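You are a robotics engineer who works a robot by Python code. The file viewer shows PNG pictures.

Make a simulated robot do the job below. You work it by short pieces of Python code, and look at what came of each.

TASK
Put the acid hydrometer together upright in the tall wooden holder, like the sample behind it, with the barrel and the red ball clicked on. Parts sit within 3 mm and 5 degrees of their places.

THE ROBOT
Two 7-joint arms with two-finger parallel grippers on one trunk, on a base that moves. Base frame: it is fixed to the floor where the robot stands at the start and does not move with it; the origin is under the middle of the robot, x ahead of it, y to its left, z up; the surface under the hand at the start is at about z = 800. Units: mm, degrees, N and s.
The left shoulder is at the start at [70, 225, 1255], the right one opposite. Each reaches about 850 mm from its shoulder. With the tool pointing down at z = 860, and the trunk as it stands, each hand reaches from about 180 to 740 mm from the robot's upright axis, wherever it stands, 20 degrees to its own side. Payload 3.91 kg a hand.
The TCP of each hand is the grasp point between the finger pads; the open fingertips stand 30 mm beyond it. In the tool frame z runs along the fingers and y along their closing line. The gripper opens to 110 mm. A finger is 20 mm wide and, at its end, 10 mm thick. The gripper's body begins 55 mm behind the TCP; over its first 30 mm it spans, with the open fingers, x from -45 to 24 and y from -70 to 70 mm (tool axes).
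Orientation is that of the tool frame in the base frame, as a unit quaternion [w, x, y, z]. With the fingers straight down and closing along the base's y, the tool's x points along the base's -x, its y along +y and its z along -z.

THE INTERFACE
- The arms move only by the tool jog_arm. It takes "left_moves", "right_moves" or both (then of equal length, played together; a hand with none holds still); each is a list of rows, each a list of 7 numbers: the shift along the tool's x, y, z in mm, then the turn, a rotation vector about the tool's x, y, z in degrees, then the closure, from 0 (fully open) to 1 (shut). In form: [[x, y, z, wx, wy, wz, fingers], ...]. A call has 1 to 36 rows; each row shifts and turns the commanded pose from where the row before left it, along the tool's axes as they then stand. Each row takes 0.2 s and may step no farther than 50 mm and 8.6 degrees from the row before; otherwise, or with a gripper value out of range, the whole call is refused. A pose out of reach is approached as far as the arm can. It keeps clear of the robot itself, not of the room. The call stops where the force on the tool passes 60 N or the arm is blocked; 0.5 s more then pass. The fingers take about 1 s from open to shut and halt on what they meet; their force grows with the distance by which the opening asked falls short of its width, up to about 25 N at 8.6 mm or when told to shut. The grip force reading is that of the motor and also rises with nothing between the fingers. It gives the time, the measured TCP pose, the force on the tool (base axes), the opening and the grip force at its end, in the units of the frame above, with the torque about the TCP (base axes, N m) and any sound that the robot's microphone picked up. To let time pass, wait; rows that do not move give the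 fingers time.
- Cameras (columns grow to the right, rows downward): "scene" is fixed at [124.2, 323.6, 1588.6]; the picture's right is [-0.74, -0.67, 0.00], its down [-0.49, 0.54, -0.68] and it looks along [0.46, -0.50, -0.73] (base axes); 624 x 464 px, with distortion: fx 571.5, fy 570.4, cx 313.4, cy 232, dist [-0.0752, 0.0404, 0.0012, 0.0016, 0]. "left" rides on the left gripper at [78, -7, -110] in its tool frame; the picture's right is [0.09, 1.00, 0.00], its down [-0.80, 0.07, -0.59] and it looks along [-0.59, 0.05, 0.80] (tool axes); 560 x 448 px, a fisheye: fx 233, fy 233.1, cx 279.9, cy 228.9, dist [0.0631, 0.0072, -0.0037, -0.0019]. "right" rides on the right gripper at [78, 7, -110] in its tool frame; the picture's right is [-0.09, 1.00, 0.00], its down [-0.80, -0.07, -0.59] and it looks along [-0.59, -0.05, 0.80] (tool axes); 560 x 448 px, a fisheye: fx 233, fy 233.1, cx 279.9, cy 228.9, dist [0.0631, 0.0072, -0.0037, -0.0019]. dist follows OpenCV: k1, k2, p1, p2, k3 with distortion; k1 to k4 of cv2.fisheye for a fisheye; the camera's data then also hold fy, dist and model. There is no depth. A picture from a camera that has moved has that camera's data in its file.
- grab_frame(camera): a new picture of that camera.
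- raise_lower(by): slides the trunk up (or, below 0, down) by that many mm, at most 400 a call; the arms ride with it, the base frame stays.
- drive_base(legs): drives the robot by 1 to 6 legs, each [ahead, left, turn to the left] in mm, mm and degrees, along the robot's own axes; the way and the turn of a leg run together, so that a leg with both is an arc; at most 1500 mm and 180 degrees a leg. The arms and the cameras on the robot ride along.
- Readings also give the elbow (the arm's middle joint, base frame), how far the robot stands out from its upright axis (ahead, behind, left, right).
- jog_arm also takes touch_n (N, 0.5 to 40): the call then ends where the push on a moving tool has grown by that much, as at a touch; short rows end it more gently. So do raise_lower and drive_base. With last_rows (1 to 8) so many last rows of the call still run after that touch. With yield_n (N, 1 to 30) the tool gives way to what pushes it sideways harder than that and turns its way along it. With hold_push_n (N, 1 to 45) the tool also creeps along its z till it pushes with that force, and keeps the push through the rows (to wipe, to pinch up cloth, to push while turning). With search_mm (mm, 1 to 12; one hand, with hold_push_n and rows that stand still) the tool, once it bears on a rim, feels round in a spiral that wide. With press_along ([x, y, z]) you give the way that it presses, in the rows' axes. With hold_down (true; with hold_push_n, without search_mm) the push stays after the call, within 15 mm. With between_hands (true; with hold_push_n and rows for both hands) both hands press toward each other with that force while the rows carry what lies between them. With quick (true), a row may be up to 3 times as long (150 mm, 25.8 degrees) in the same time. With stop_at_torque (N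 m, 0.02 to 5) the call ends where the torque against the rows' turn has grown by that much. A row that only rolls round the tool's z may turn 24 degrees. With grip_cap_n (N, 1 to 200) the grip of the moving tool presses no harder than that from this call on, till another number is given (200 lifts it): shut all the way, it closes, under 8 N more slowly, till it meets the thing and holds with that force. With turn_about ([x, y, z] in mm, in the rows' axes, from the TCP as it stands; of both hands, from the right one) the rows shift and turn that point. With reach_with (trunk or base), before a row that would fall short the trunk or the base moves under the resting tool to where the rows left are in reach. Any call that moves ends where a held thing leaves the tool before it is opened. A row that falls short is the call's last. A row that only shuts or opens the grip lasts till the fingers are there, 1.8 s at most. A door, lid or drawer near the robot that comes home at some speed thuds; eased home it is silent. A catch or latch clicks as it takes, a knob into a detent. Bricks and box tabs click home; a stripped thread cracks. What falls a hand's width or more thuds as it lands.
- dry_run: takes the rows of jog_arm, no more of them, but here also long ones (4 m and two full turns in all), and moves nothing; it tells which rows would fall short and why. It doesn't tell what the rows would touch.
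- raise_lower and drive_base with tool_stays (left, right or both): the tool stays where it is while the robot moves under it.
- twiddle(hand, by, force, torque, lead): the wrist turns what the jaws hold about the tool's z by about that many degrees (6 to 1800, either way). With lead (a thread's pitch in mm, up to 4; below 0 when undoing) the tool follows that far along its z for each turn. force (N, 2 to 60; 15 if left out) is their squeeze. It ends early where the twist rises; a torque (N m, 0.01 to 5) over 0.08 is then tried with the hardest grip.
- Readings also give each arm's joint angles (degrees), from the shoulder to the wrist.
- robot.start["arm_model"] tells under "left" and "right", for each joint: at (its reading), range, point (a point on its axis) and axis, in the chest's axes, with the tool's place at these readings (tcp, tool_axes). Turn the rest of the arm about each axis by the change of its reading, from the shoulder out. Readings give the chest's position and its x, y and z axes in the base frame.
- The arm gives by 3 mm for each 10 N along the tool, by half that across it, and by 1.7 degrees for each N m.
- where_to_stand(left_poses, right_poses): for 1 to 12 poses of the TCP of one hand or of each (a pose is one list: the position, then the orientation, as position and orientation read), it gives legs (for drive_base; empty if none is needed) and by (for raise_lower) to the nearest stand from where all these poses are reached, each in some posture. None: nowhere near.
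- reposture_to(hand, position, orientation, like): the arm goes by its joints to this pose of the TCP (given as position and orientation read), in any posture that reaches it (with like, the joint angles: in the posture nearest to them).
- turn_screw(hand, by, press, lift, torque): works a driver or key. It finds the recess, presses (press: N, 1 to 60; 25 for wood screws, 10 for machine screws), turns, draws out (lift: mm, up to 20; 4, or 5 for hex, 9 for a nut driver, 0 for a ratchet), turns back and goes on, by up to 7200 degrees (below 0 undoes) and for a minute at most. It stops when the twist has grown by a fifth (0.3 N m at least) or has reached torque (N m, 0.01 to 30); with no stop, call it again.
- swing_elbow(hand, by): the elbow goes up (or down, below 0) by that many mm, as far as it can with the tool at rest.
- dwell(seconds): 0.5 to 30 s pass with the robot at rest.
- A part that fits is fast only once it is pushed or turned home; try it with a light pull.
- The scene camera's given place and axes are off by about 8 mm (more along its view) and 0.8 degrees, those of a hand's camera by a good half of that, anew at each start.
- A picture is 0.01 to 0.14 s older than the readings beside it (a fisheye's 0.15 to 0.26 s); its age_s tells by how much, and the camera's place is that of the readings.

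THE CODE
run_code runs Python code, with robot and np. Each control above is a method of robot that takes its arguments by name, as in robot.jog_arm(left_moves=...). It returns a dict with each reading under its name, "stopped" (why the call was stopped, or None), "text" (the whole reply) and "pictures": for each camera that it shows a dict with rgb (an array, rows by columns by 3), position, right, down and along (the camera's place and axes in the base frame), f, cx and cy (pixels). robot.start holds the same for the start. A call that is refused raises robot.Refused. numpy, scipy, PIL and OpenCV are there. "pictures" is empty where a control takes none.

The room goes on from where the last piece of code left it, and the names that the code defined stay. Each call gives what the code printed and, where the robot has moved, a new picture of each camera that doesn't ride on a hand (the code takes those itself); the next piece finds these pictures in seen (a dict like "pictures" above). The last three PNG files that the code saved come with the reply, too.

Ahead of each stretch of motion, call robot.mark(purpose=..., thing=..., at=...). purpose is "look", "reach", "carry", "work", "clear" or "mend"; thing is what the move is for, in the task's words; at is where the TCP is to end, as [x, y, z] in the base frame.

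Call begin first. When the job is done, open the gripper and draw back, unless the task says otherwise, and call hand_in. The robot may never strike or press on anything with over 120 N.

Request:
begin()

```text
The code runs in /workdir/runs/start0.
clock: 0.0
left_position: [490.0, 196.9, 1172.8]
left_orientation: [-0.001, 0.0, 1.0, 0.001]
left_wrist_force: [-0.4, 0.7, 0.4]
left_moment: [-0.01, 0.01, -0.04]
left_gripper_width: 109.9
left_finger_force: 0.2
left_joint angles: [137.1, 34.1, -122.0, 96.9, -83.8, 36.8, 143.8]
left_elbow: [252.0, 378.2, 1435.5]
right_position: [455.6, -183.4, 1178.1]
right_orientation: [0.0, 0.0, 1.0, 0.001]
right_wrist_force: [0.0, 0.5, 1.0]
right_moment: [0.0, 0.01, -0.01]
right_gripper_width: 109.7
right_finger_force: 0.2
right_joint angles: [-34.3, 146.2, 52.8, 106.2, -77.0, 41.7, 152.1]
right_elbow: [226.0, -381.6, 1460.5]
trunk travel left (down, up): [-750.0, 190.0]
robot x, y, heading: [0.5, -1.2, -0.1]
stands out: [542.0, 265.0, 458.0, 456.0]
chest position: [4.8, 0.5, 1253.7]
chest axes: [[1.0, 0.0, -0.004], [0.0, 1.0, 0.0], [0.004, 0.0, 1.0]]
at 0 s; pictures: scene
```

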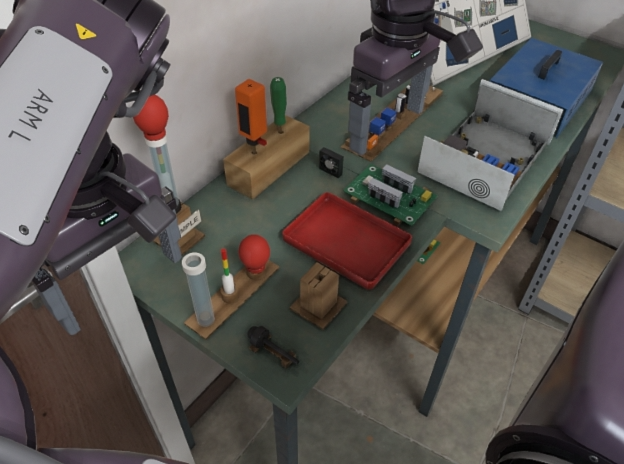

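```python
from PIL import Image
import cv2, json
print(robot.start.keys())
print(robot.start['arm_model'])
P={}
for c in ['scene','left','right']:
    r=robot.grab_frame(camera=c)
    p=r['pictures'][c]
    P[c]=p
    print({k:v for k,v in p.items() if k!='rgb'})
    im=Image.fromarray(p['rgb'])
    im.resize((im.width*2,im.height*2),Image.LANCZOS).save(f'{c}0.png')
```

```text
dict_keys(['stopped', 'text', 'clock', 'left_position', 'left_orientation', 'left_wrist_force', 'left_moment', 'left_gripper_width', 'left_finger_force', 'left_joint angles', 'left_elbow', 'right_position', 'right_orientation', 'right_wrist_force', 'right_moment', 'right_gripper_width', 'right_finger_force', 'right_joint angles', 'right_elbow', 'trunk travel left (down, up)', 'robot x, y, heading', 'stands out', 'chest position', 'chest axes', 'pictures', 'arm_model'])
{'left': {'at': [137.11, 34.14, -122.01, 96.9, -83.78, 36.76, 143.81], 'range': [[-66.0, 170.0], [-23.0, 147.0], [-147.0, 147.0], [2.0, 144.0], [-84.0, 84.0], [-115.0, 115.0], [-172.0, 172.0]], 'point': [[65.0, 155.0, 0.5], [65.0, 225.0, 0.5], [115.4, 275.5, 55.2], [247.5, 379.3, 182.9], [442.7, 170.9, 171.5], [479.3, 197.4, 111.7], [479.7, 197.5, 56.7]], 'axis': [[0.0, -1.0, 0.0], [-0.7354, 0.0, 0.6776], [-0.5609, -0.5612, -0.6087], [0.422, 0.4387, -0.7933], [-0.6423, -0.4729, -0.6032], [-0.5903, 0.8072, -0.0042], [-0.0072, -0.0001, 1.0]], 'slides': [False, False, False, False, False, False, False], 'tcp': [480.7, 197.5, -78.3], 'tool_axes': [[-1.0, 0.0002, -0.0072], [0.0002, 1.0, 0.0001], [0.0072, 0.0001, -1.0]]}, 'right': {'at': [-34.3, 146.21, 52.84, 106.18, -76.98, 41.66, 152.12], 'range': [[-66.0, 170.0], [-23.0, 147.0], [-147.0, 147.0], [2.0, 144.0], [-84.0, 84.0], [-115.0, 115.0], [-172.0, 172.0]], 'point': [[65.0, -155.0,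 0.5], [65.0, -225.0, 0.4], [106.9, -275.1, 62.4], [219.6, -378.6, 207.6], [400.7, -160.2, 174.2], [445.1, -183.5, 118.4], [445.5, -183.5, 63.4]], 'axis': [[0.0, -1.0, 0.0], [-0.8284, 0.0, 0.5602], [0.4656, -0.5561, 0.6884], [-0.472, 0.502, 0.7247], [0.6557, -0.3495, 0.6692], [0.4678, 0.8839, 0.0033], [0.0069, 0.0001, -1.0]], 'slides': [False, False, False, False, False, False, False], 'tcp': [446.4, -183.5, -71.6], 'tool_axes': [[-1.0, 0.0001, -0.0069], [0.0001, 1.0, 0.0001], [0.0069, 0.0001, -1.0]]}}
{'position': array([ 124.2,  323.6, 1588.6]), 'right': array([-0.7423, -0.6701,  0.    ]), 'down': array([-0.4917,  0.5447, -0.6794]), 'along': array([ 0.4553, -0.5043, -0.7338]), 'f': 571.5, 'cx': 313.4, 'cy': 232.0, 'fy': 570.4, 'dist': array([-0.0752,  0.0404,  0.0012,  0.0016,  0.    ]), 'model': 'radial', 'age_s': 0.095}
{'position': array([ 412.1,  191.5, 1281.3]), 'right': array([-8.840e-02,  9.961e-01,  9.000e-04]), 'down': array([0.8012, 0.0706, 0.5942]), 'along': array([ 0.5918,  0.0532, -0.8043]), 'f': 233.0, 'cx': 279.9, 'cy': 228.9, 'fy': 233.1, 'dist': array([ 0.0631,  0.0072, -0.0037, -0.0019]), 'model': 'fisheye', 'age_s': 0.201}
{'position': array([ 378. , -175.6, 1289. ]), 'right': array([ 0.0887,  0.996 , -0.    ]), 'down': array([ 0.8019, -0.0714,  0.5931]), 'along': array([ 0.5908, -0.0526, -0.8052]), 'f': 233.0, 'cx': 279.9, 'cy': 228.9, 'fy': 233.1, 'dist': array([ 0.0631,  0.0072, -0.0037, -0.0019]), 'model': 'fisheye', 'age_s': 0.207}
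at 0 s; pictures: scene0.png, left0.png, right0.png
```

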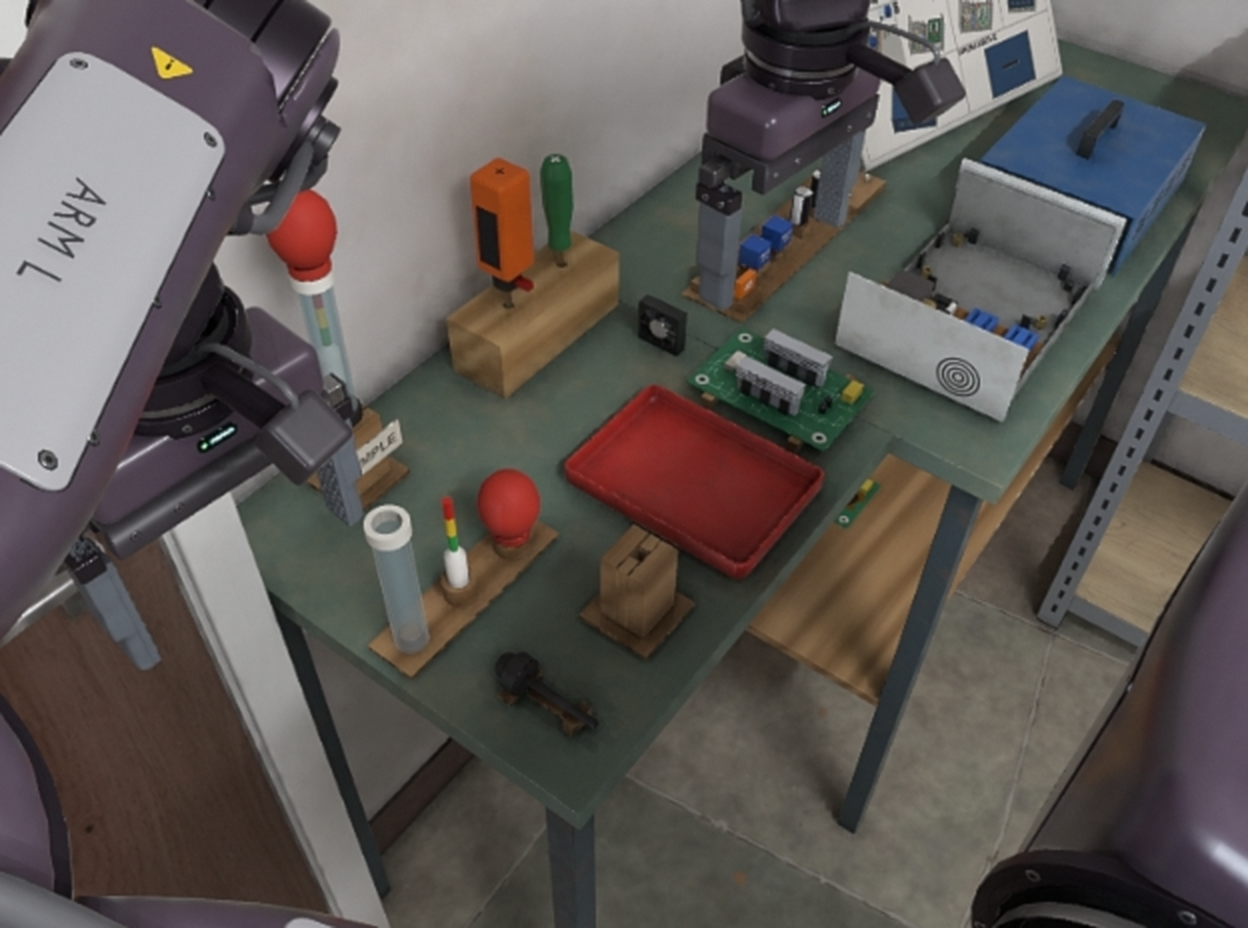

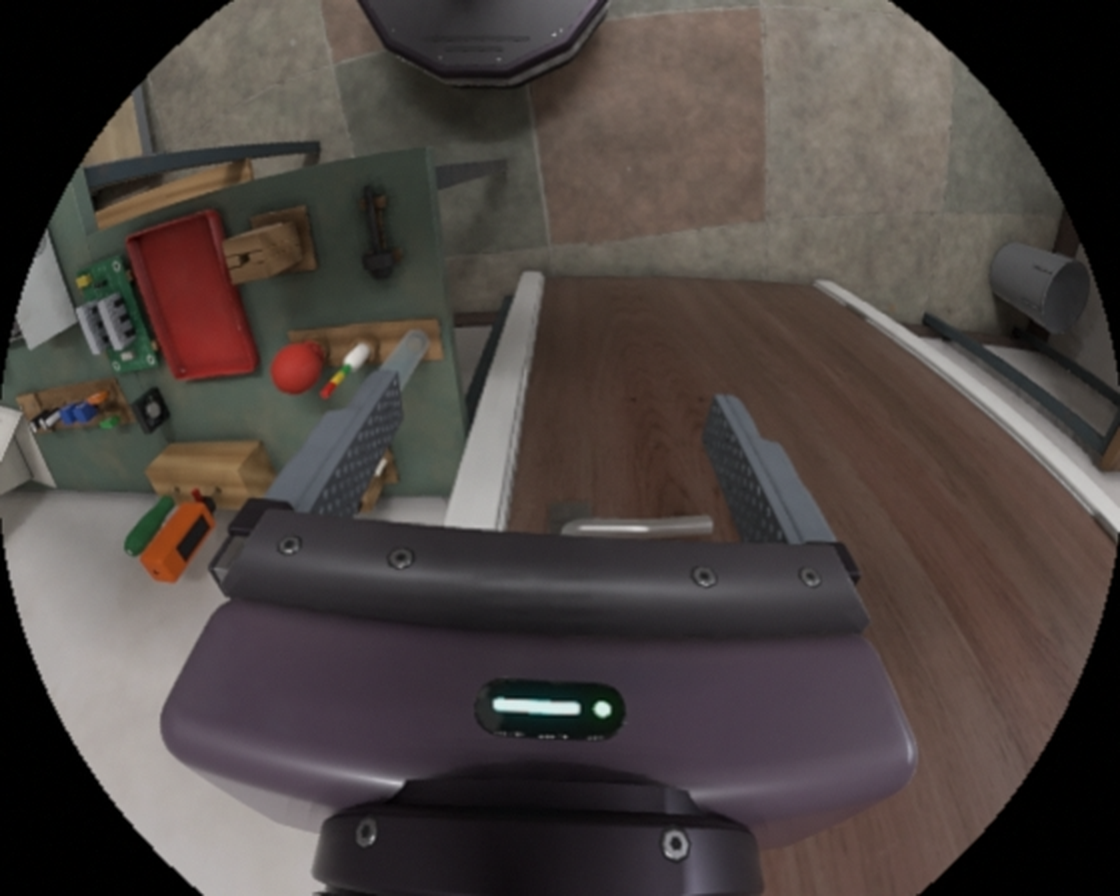

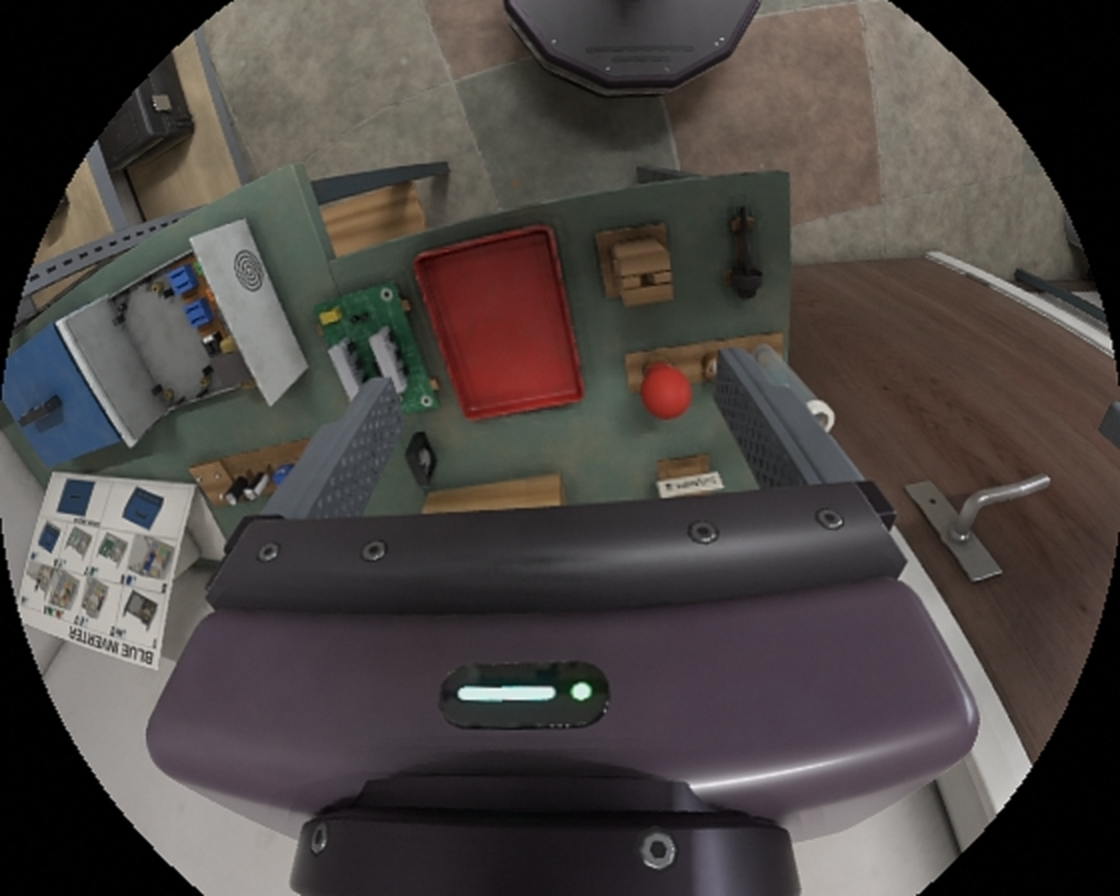

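```python
def crop(p,box,s,name,grid=None):
    rgb=p['rgb'] if isinstance(p,dict) else p
    x0,y0,x1,y1=box
    im=Image.fromarray(rgb).crop(box).resize(((x1-x0)*s,(y1-y0)*s),Image.BICUBIC)
    a=np.array(im).astype(float)
    a=255*(a/255)**0.75
    a=a.astype(np.uint8).copy()
    if grid:
        for x in range((x0//grid+1)*grid,x1,grid):
            X=int((x-x0+0.5)*s); cv2.line(a,(X,0),(X,8),(255,255,0),1); cv2.putText(a,str(x),(X-12,20),0,0.4,(255,255,0),1)
        for y in range((y0//grid+1)*grid,y1,grid):
            Y=int((y-y0+0.5)*s); cv2.line(a,(0,Y),(8,Y),(255,255,0),1); cv2.putText(a,str(y),(10,Y+4),0,0.4,(255,255,0),1)
    Image.fromarray(a).save(name)
crop(P['scene'],(170,220,360,380),6,'a.png',10)
crop(P['scene'],(120,80,230,270),6,'b.png',10)
crop(P['right'],(280,80,430,260),6,'c.png',10)
```

```text
at 0 s; pictures: a.png, b.png, c.png
```

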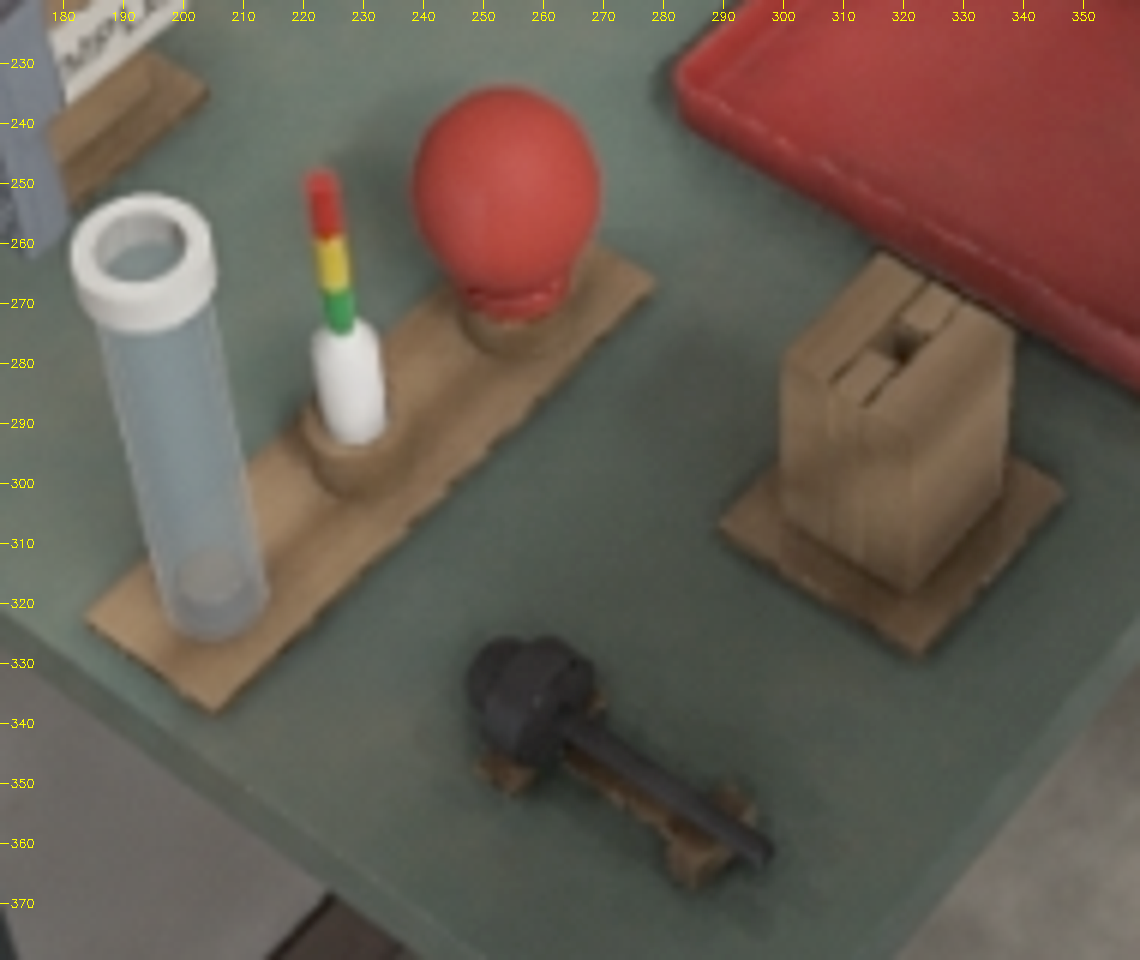

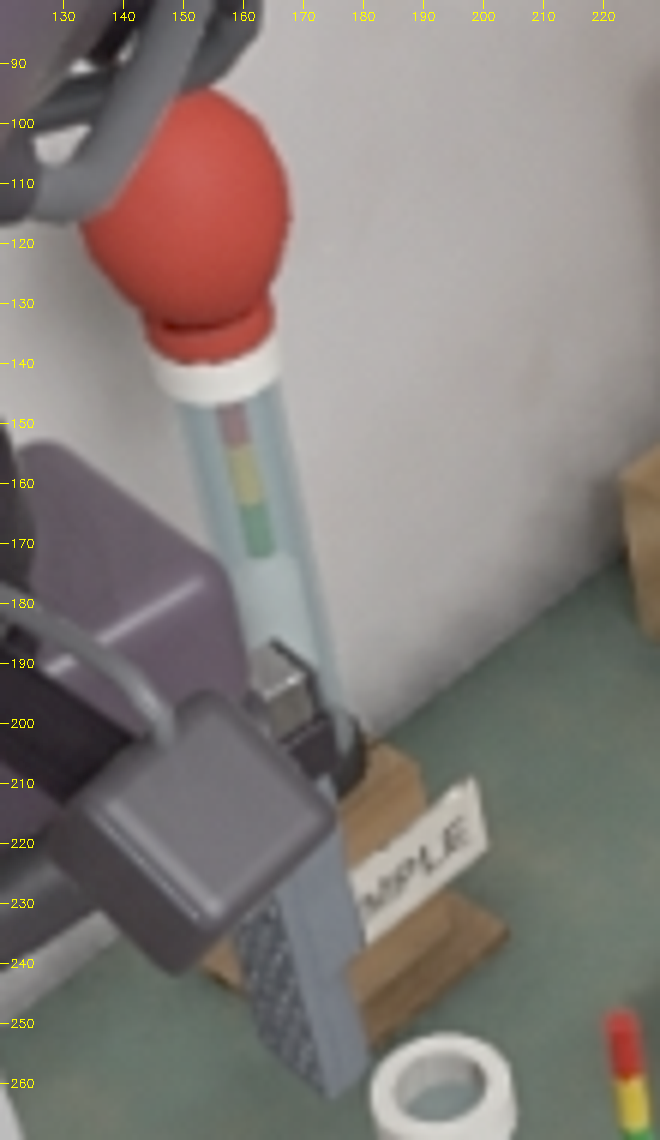

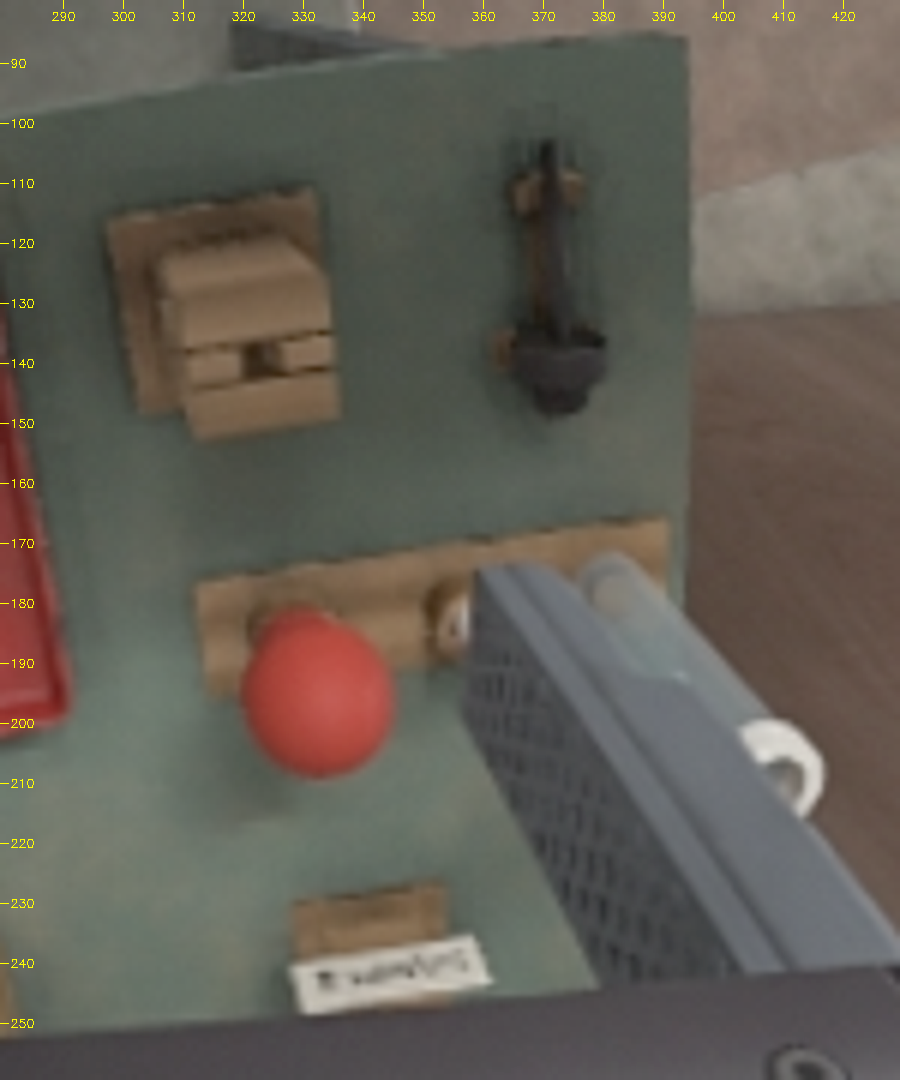

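```python
from scipy.spatial.transform import Rotation as Rot
np.set_printoptions(precision=2,suppress=True,linewidth=160)
def KD(p):
    K=np.array([[p['f'],0,p['cx']],[0,p['fy'],p['cy']],[0,0,1.]])
    return K,np.array(p['dist'],float)
def RC(p):
    R=np.array([p['right'],p['down'],p['along']],float)
    U,S,V=np.linalg.svd(R); return U@V
def ray(p,uv):
    K,D=KD(p); pt=np.array(uv,float).reshape(1,1,2)
    if p['model']=='fisheye': n=cv2.fisheye.undistortPoints(pt,K,D)
    else: n=cv2.undistortPoints(pt,K,D)
    d=np.array([n[0,0,0],n[0,0,1],1.]); d=RC(p).T@d
    return np.array(p['position'],float),d/np.linalg.norm(d)
def proj(p,X):
    K,D=KD(p); X=np.atleast_2d(np.array(X,float))
    c=(X-np.array(p['position']))@RC(p).T
    if p['model']=='fisheye':
        r=np.hypot(c[:,0],c[:,1]); th=np.arctan2(r,c[:,2])
        td=th*(1+D[0]*th**2+D[1]*th**4+D[2]*th**6+D[3]*th**8)
        s=td/np.maximum(r,1e-9)
        return np.c_[K[0,0]*c[:,0]*s+K[0,2],K[1,1]*c[:,1]*s+K[1,2]]
    return cv2.projectPoints(c,np.zeros(3),np.zeros(3),K,D)[0][:,0,:]
def onz(p,uv,z):
    o,d=ray(p,uv); return o+d*(z-o[2])/d[2]
def tri(obs):
    A=np.zeros((3,3));b=np.zeros(3)
    for p,uv in obs:
        o,d=ray(p,uv); M=np.eye(3)-np.outer(d,d); A+=M;b+=M@o
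    X=np.linalg.solve(A,b)
    return X,[ (proj(p,X)[0]-uv).round(1) for p,uv in obs]
crop(P['left'],(100,65,240,260),6,'a.png',10)
S,L,Rr=P['scene'],P['left'],P['right']
print('hole',tri([(S,(319.3,276.7)),(Rr,(323,139.3))]))
print('ball',tri([(S,(253.8,250.5)),(Rr,(332.5,196)),(L,(148,184))]))
print('tip',tri([(S,(297,361.5)),(Rr,(370.7,103))]))
print('table corner',tri([(S,(291,408)),(Rr,(394,86)),(L,(215,74))]))
print('barrel top',tri([(S,(193.2,260.5)),(Rr,(409,208))]))
```

```text
hole (array([ 495.55, -105.94,  867.69]), [array([1.7, 1. ]), array([0.6, 1.6])])
ball (array([629.75, -82.62, 847.09]), [array([-0.5,  1.3]), array([0. , 2.3]), array([-0.7, -1.8])])
tip (array([439.61,   4.92, 807.25]), [array([3.1, 1.5]), array([0.9, 2.4])])
table corner (array([405.94,  62.56, 784.81]), [array([-0.4,  1.1]), array([-0.1,  3.2]), array([-0.7, -3.2])])
barrel top (array([606.12,  45.63, 950.3 ]), [array([2.4, 2.6]), array([0.4, 2.7])])
at 0 s; pictures: a.png
```

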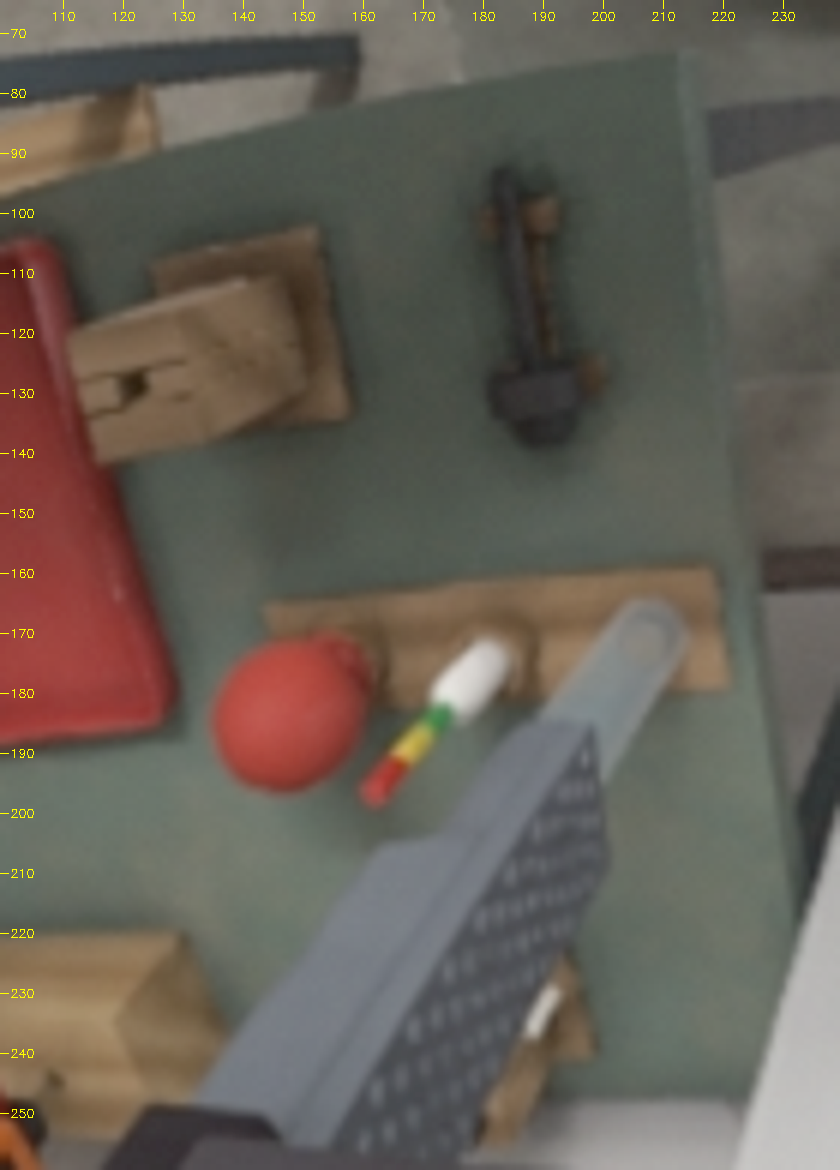

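```python
crop(P['scene'],(275,250,365,340),10,'a.png',5)
crop(P['right'],(285,95,395,165),10,'b.png',5)
crop(P['left'],(100,85,210,150),10,'c.png',5)
```

```text
at 0 s; pictures: a.png, b.png, c.png
```

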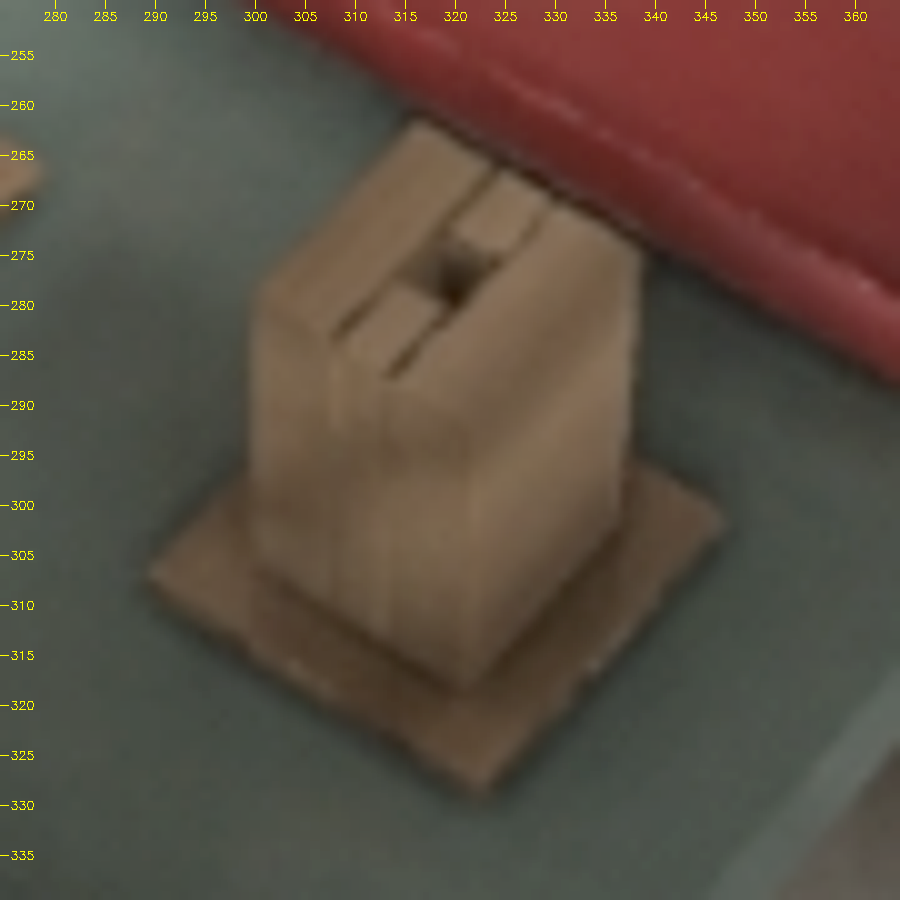

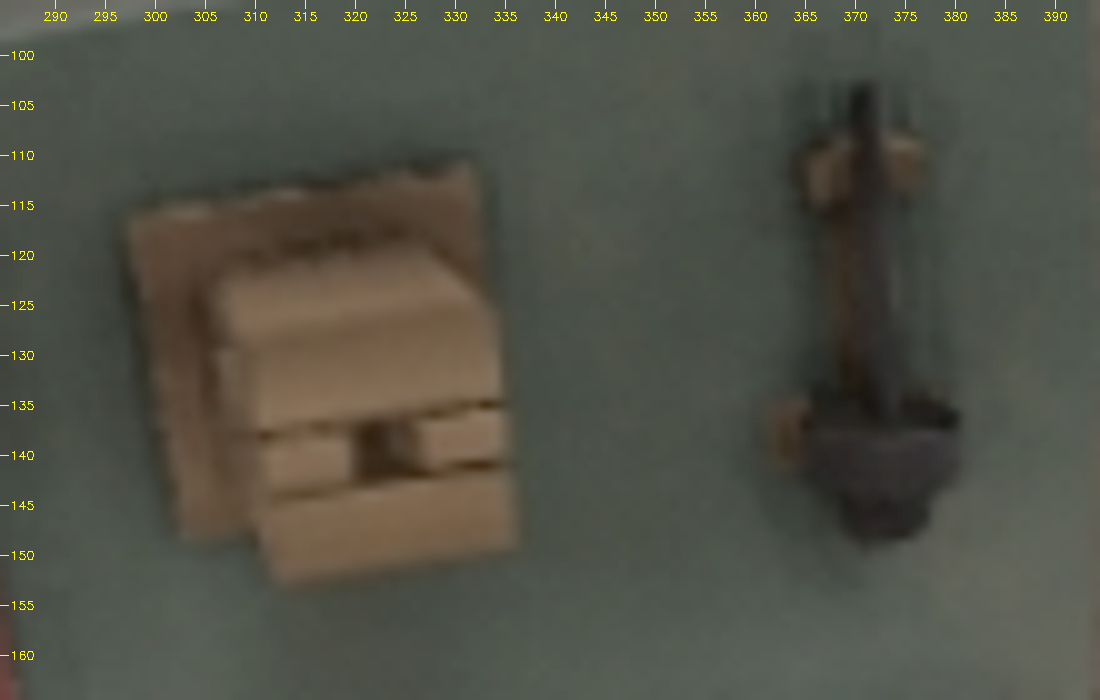

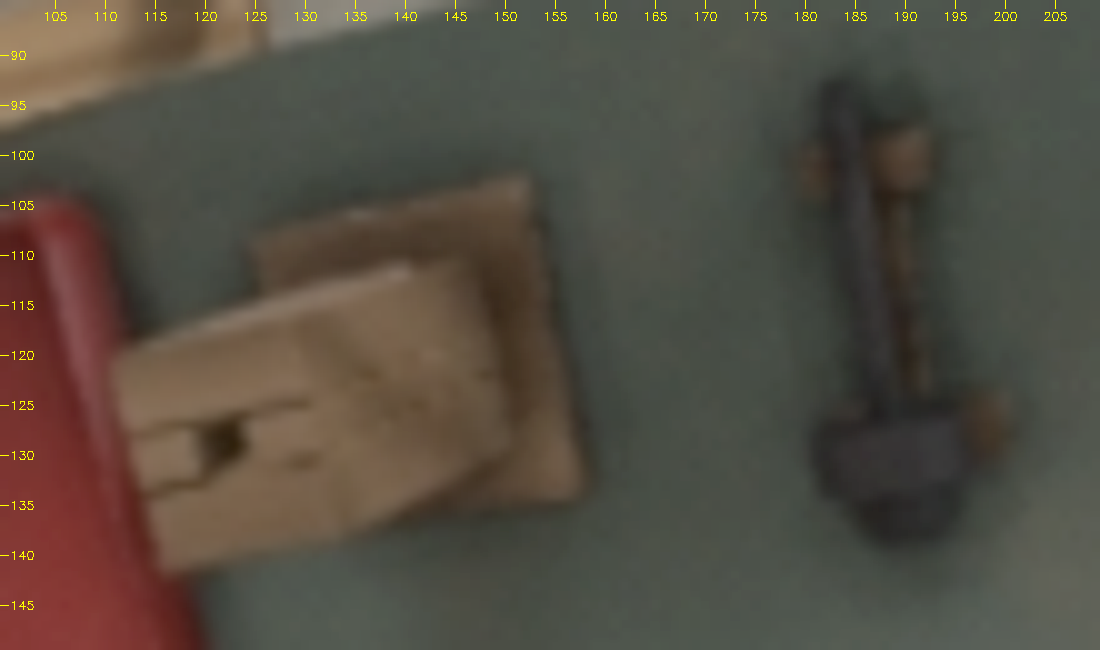

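```python
def q2R(q): return Rot.from_quat([q[1],q[2],q[3],q[0]]).as_matrix()
st=robot.start
Rt=q2R(st['right_orientation']); pt=np.array(st['right_position'])
print(Rt)
print('cam in tool', Rt.T@(Rr['position']-pt), (RC(Rr)@Rt))
for sy in (-1,1):
    for x in (-10,10):
        for y in (55,65):
            print(x,sy*y,proj(Rr,pt+Rt@np.array([x,sy*y,30.])))
crop(P['right'],(120,170,220,270),9,'a.png',5)
crop(P['right'],(345,160,445,260),9,'b.png',5)
crop(P['scene'],(235,315,315,385),12,'c.png',5)
```

```text
[[-1.  0.  0.]
 [ 0.  1.  0.]
 [ 0.  0. -1.]]
cam in tool [  77.6     8.02 -110.88] [[-0.09  1.    0.  ]
 [-0.8  -0.07 -0.59]
 [-0.59 -0.05  0.81]]
-10 -55 [[206.36 216.93]]
-10 -65 [[194.11 218.02]]
10 -55 [[199.19 193.25]]
10 -65 [[186.33 194.76]]
-10 55 [[356.   205.82]]
-10 65 [[369.1  205.04]]
10 55 [[358.42 180.55]]
10 65 [[372.31 179.96]]
at 0 s; pictures: a.png, b.png, c.png
```

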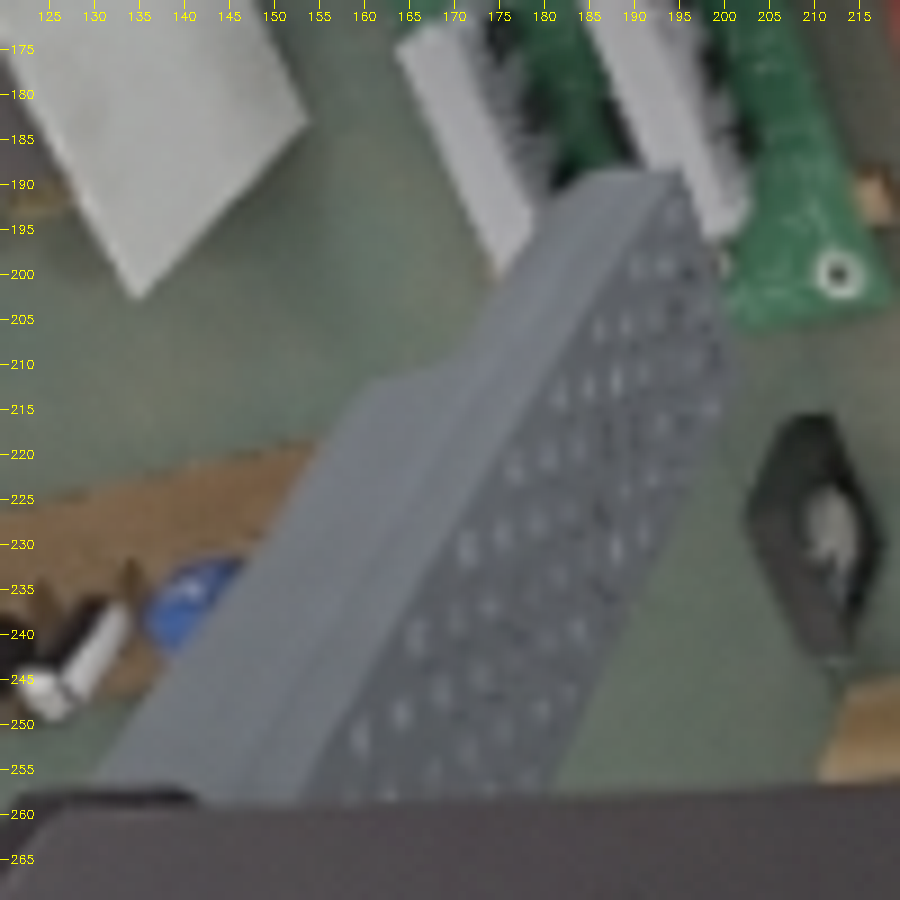

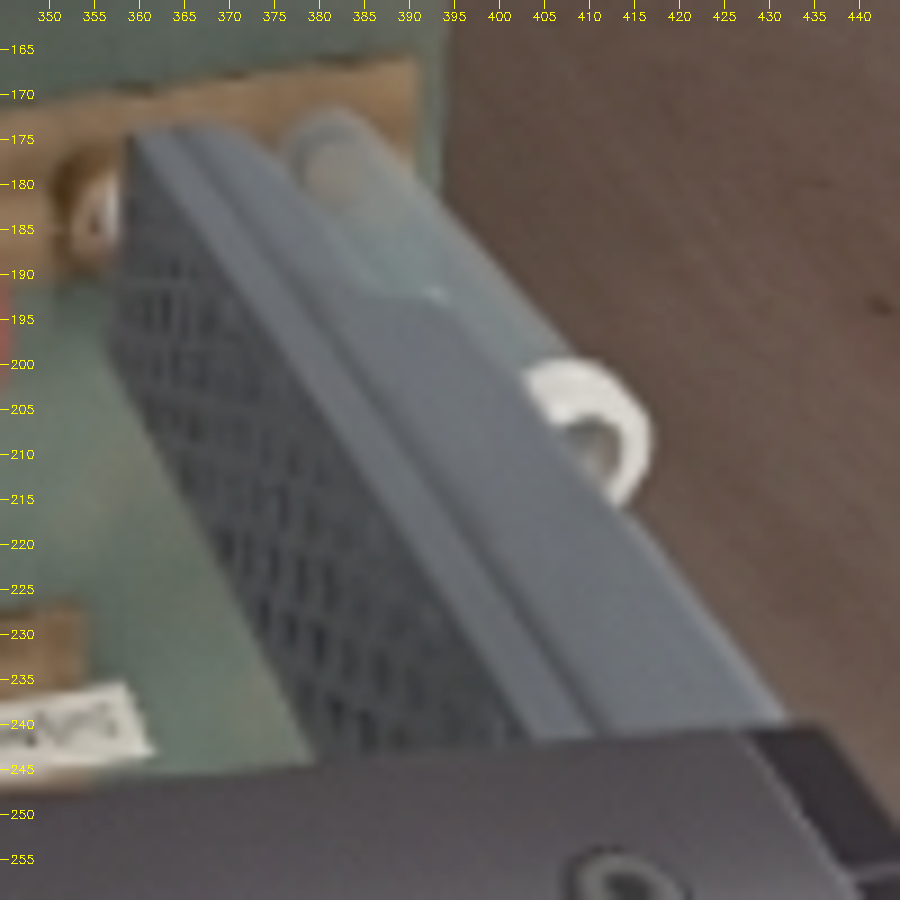

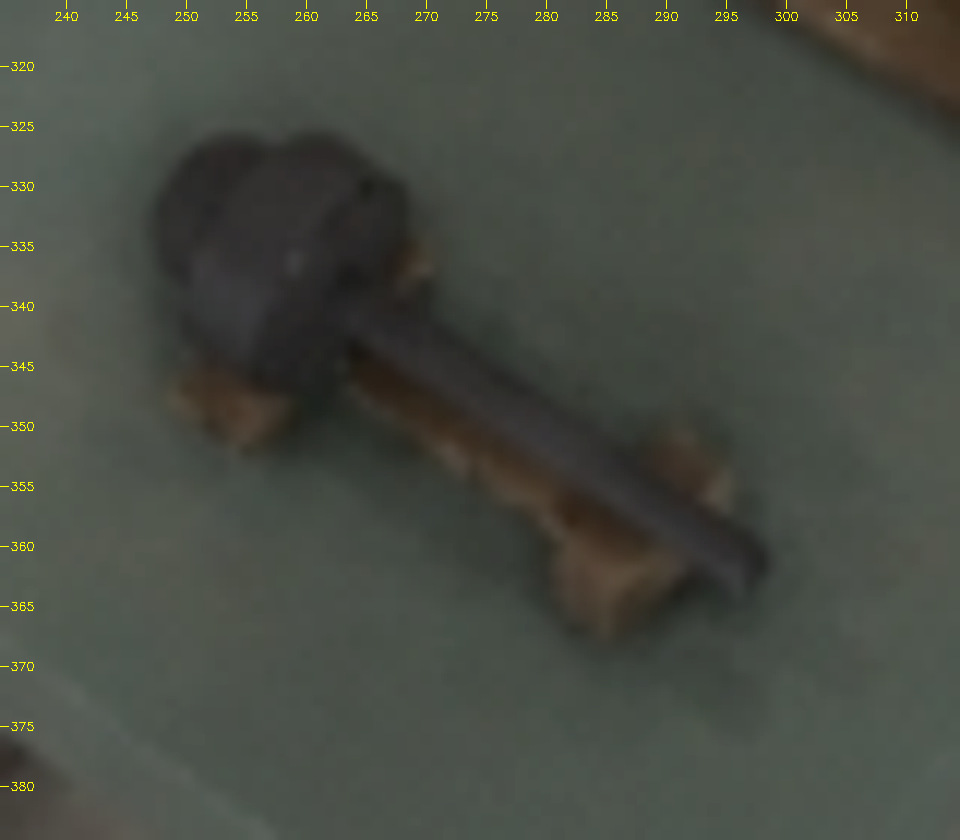

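```python
crop(P['scene'],(325,150,465,240),8,'a.png',5)
crop(P['right'],(140,130,240,220),10,'b.png',5)
crop(P['left'],(20,110,120,210),10,'c.png',5)
```

```text
at 0 s; pictures: a.png, b.png, c.png
```

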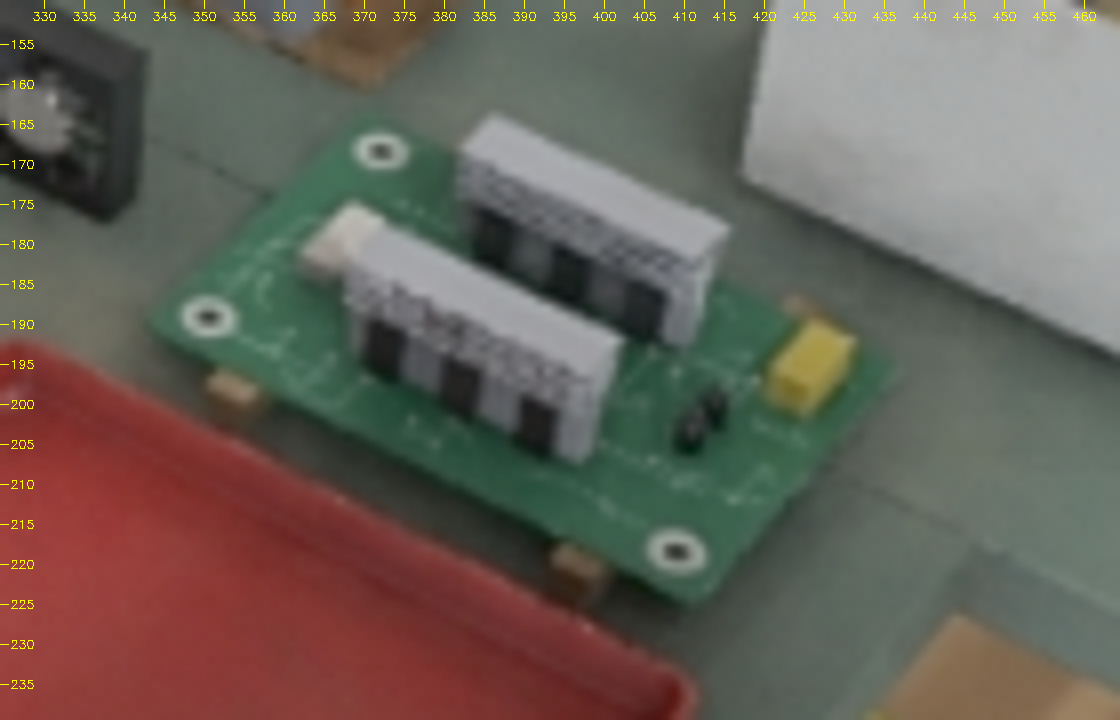

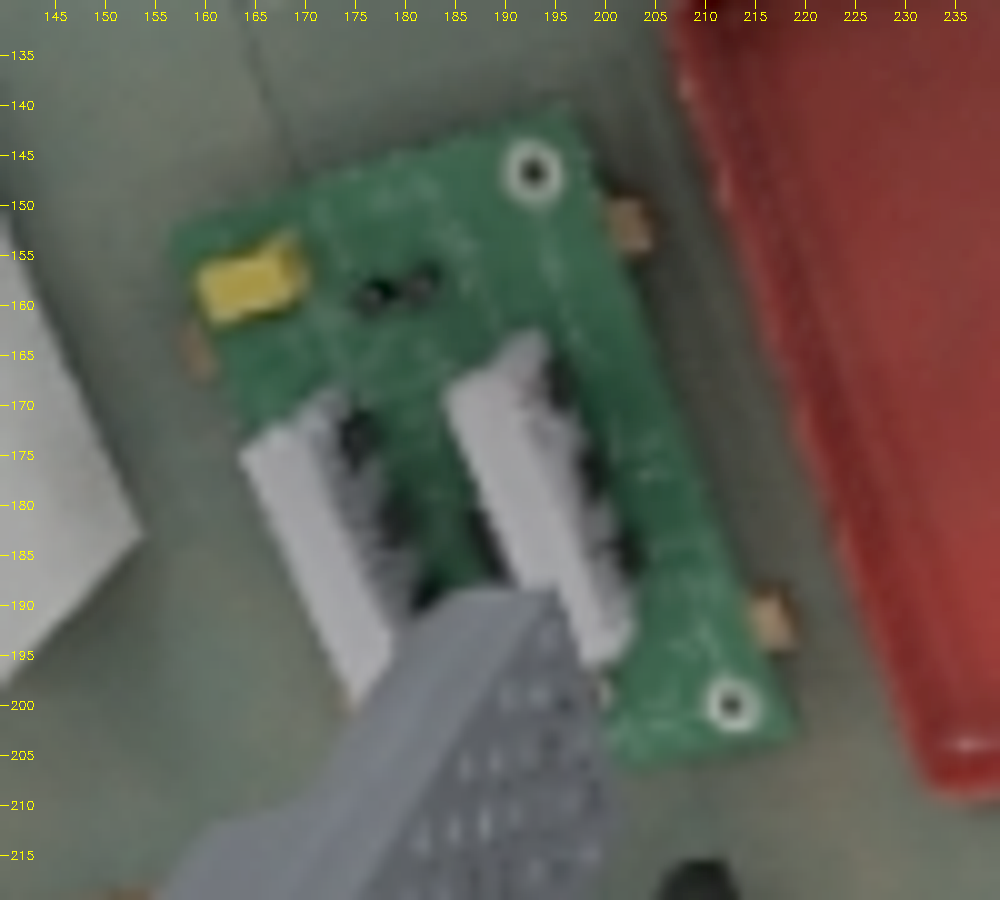

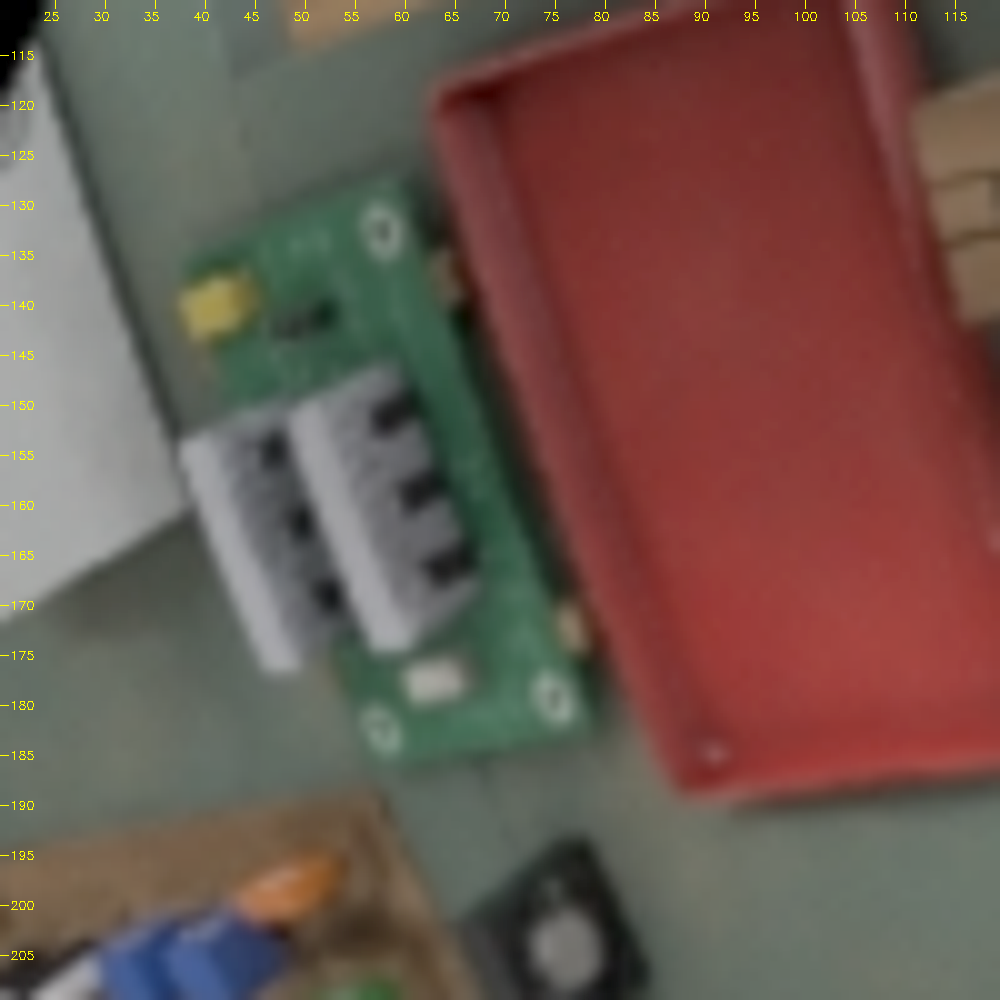

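```python
crop(P['left'],(160,160,230,230),12,'a.png',5)
crop(P['left'],(335,180,405,250),12,'b.png',5)
crop(P['scene'],(335,60,455,170),9,'c.png',5)
Rl=q2R(st['left_orientation']); pl=np.array(st['left_position'])
for sy in (-1,1):
    for x in (-10,10):
        for y in (55,65):
            print(x,sy*y,proj(L,pl+Rl@np.array([x,sy*y,30.])),proj(S,pt+Rt@np.array([x,sy*y,30.])),proj(S,pl+Rl@np.array([x,sy*y,30.])))
```

```text
-10 -55 [[199.84 207.22]] [[405.29 102.13]] [[162.09 250.58]]
-10 -65 [[186.73 206.41]] [[409.62  99.01]] [[169.69 245.25]]
10 -55 [[197.08 181.85]] [[417.6  107.98]] [[174.12 260.46]]
10 -65 [[183.18 181.26]] [[421.89 104.79]] [[181.75 254.96]]
-10 55 [[351.23 218.54]] [[353.32 139.54]] [[ 70.29 315.27]]
-10 65 [[363.72 219.64]] [[348.17 143.26]] [[ 61.13 321.75]]
10 55 [[358.43 194.63]] [[365.98 146.35]] [[ 81.79 327.28]]
10 65 [[371.55 196.15]] [[360.86 150.17]] [[ 72.56 333.98]]
at 0 s; pictures: a.png, b.png, c.png
```

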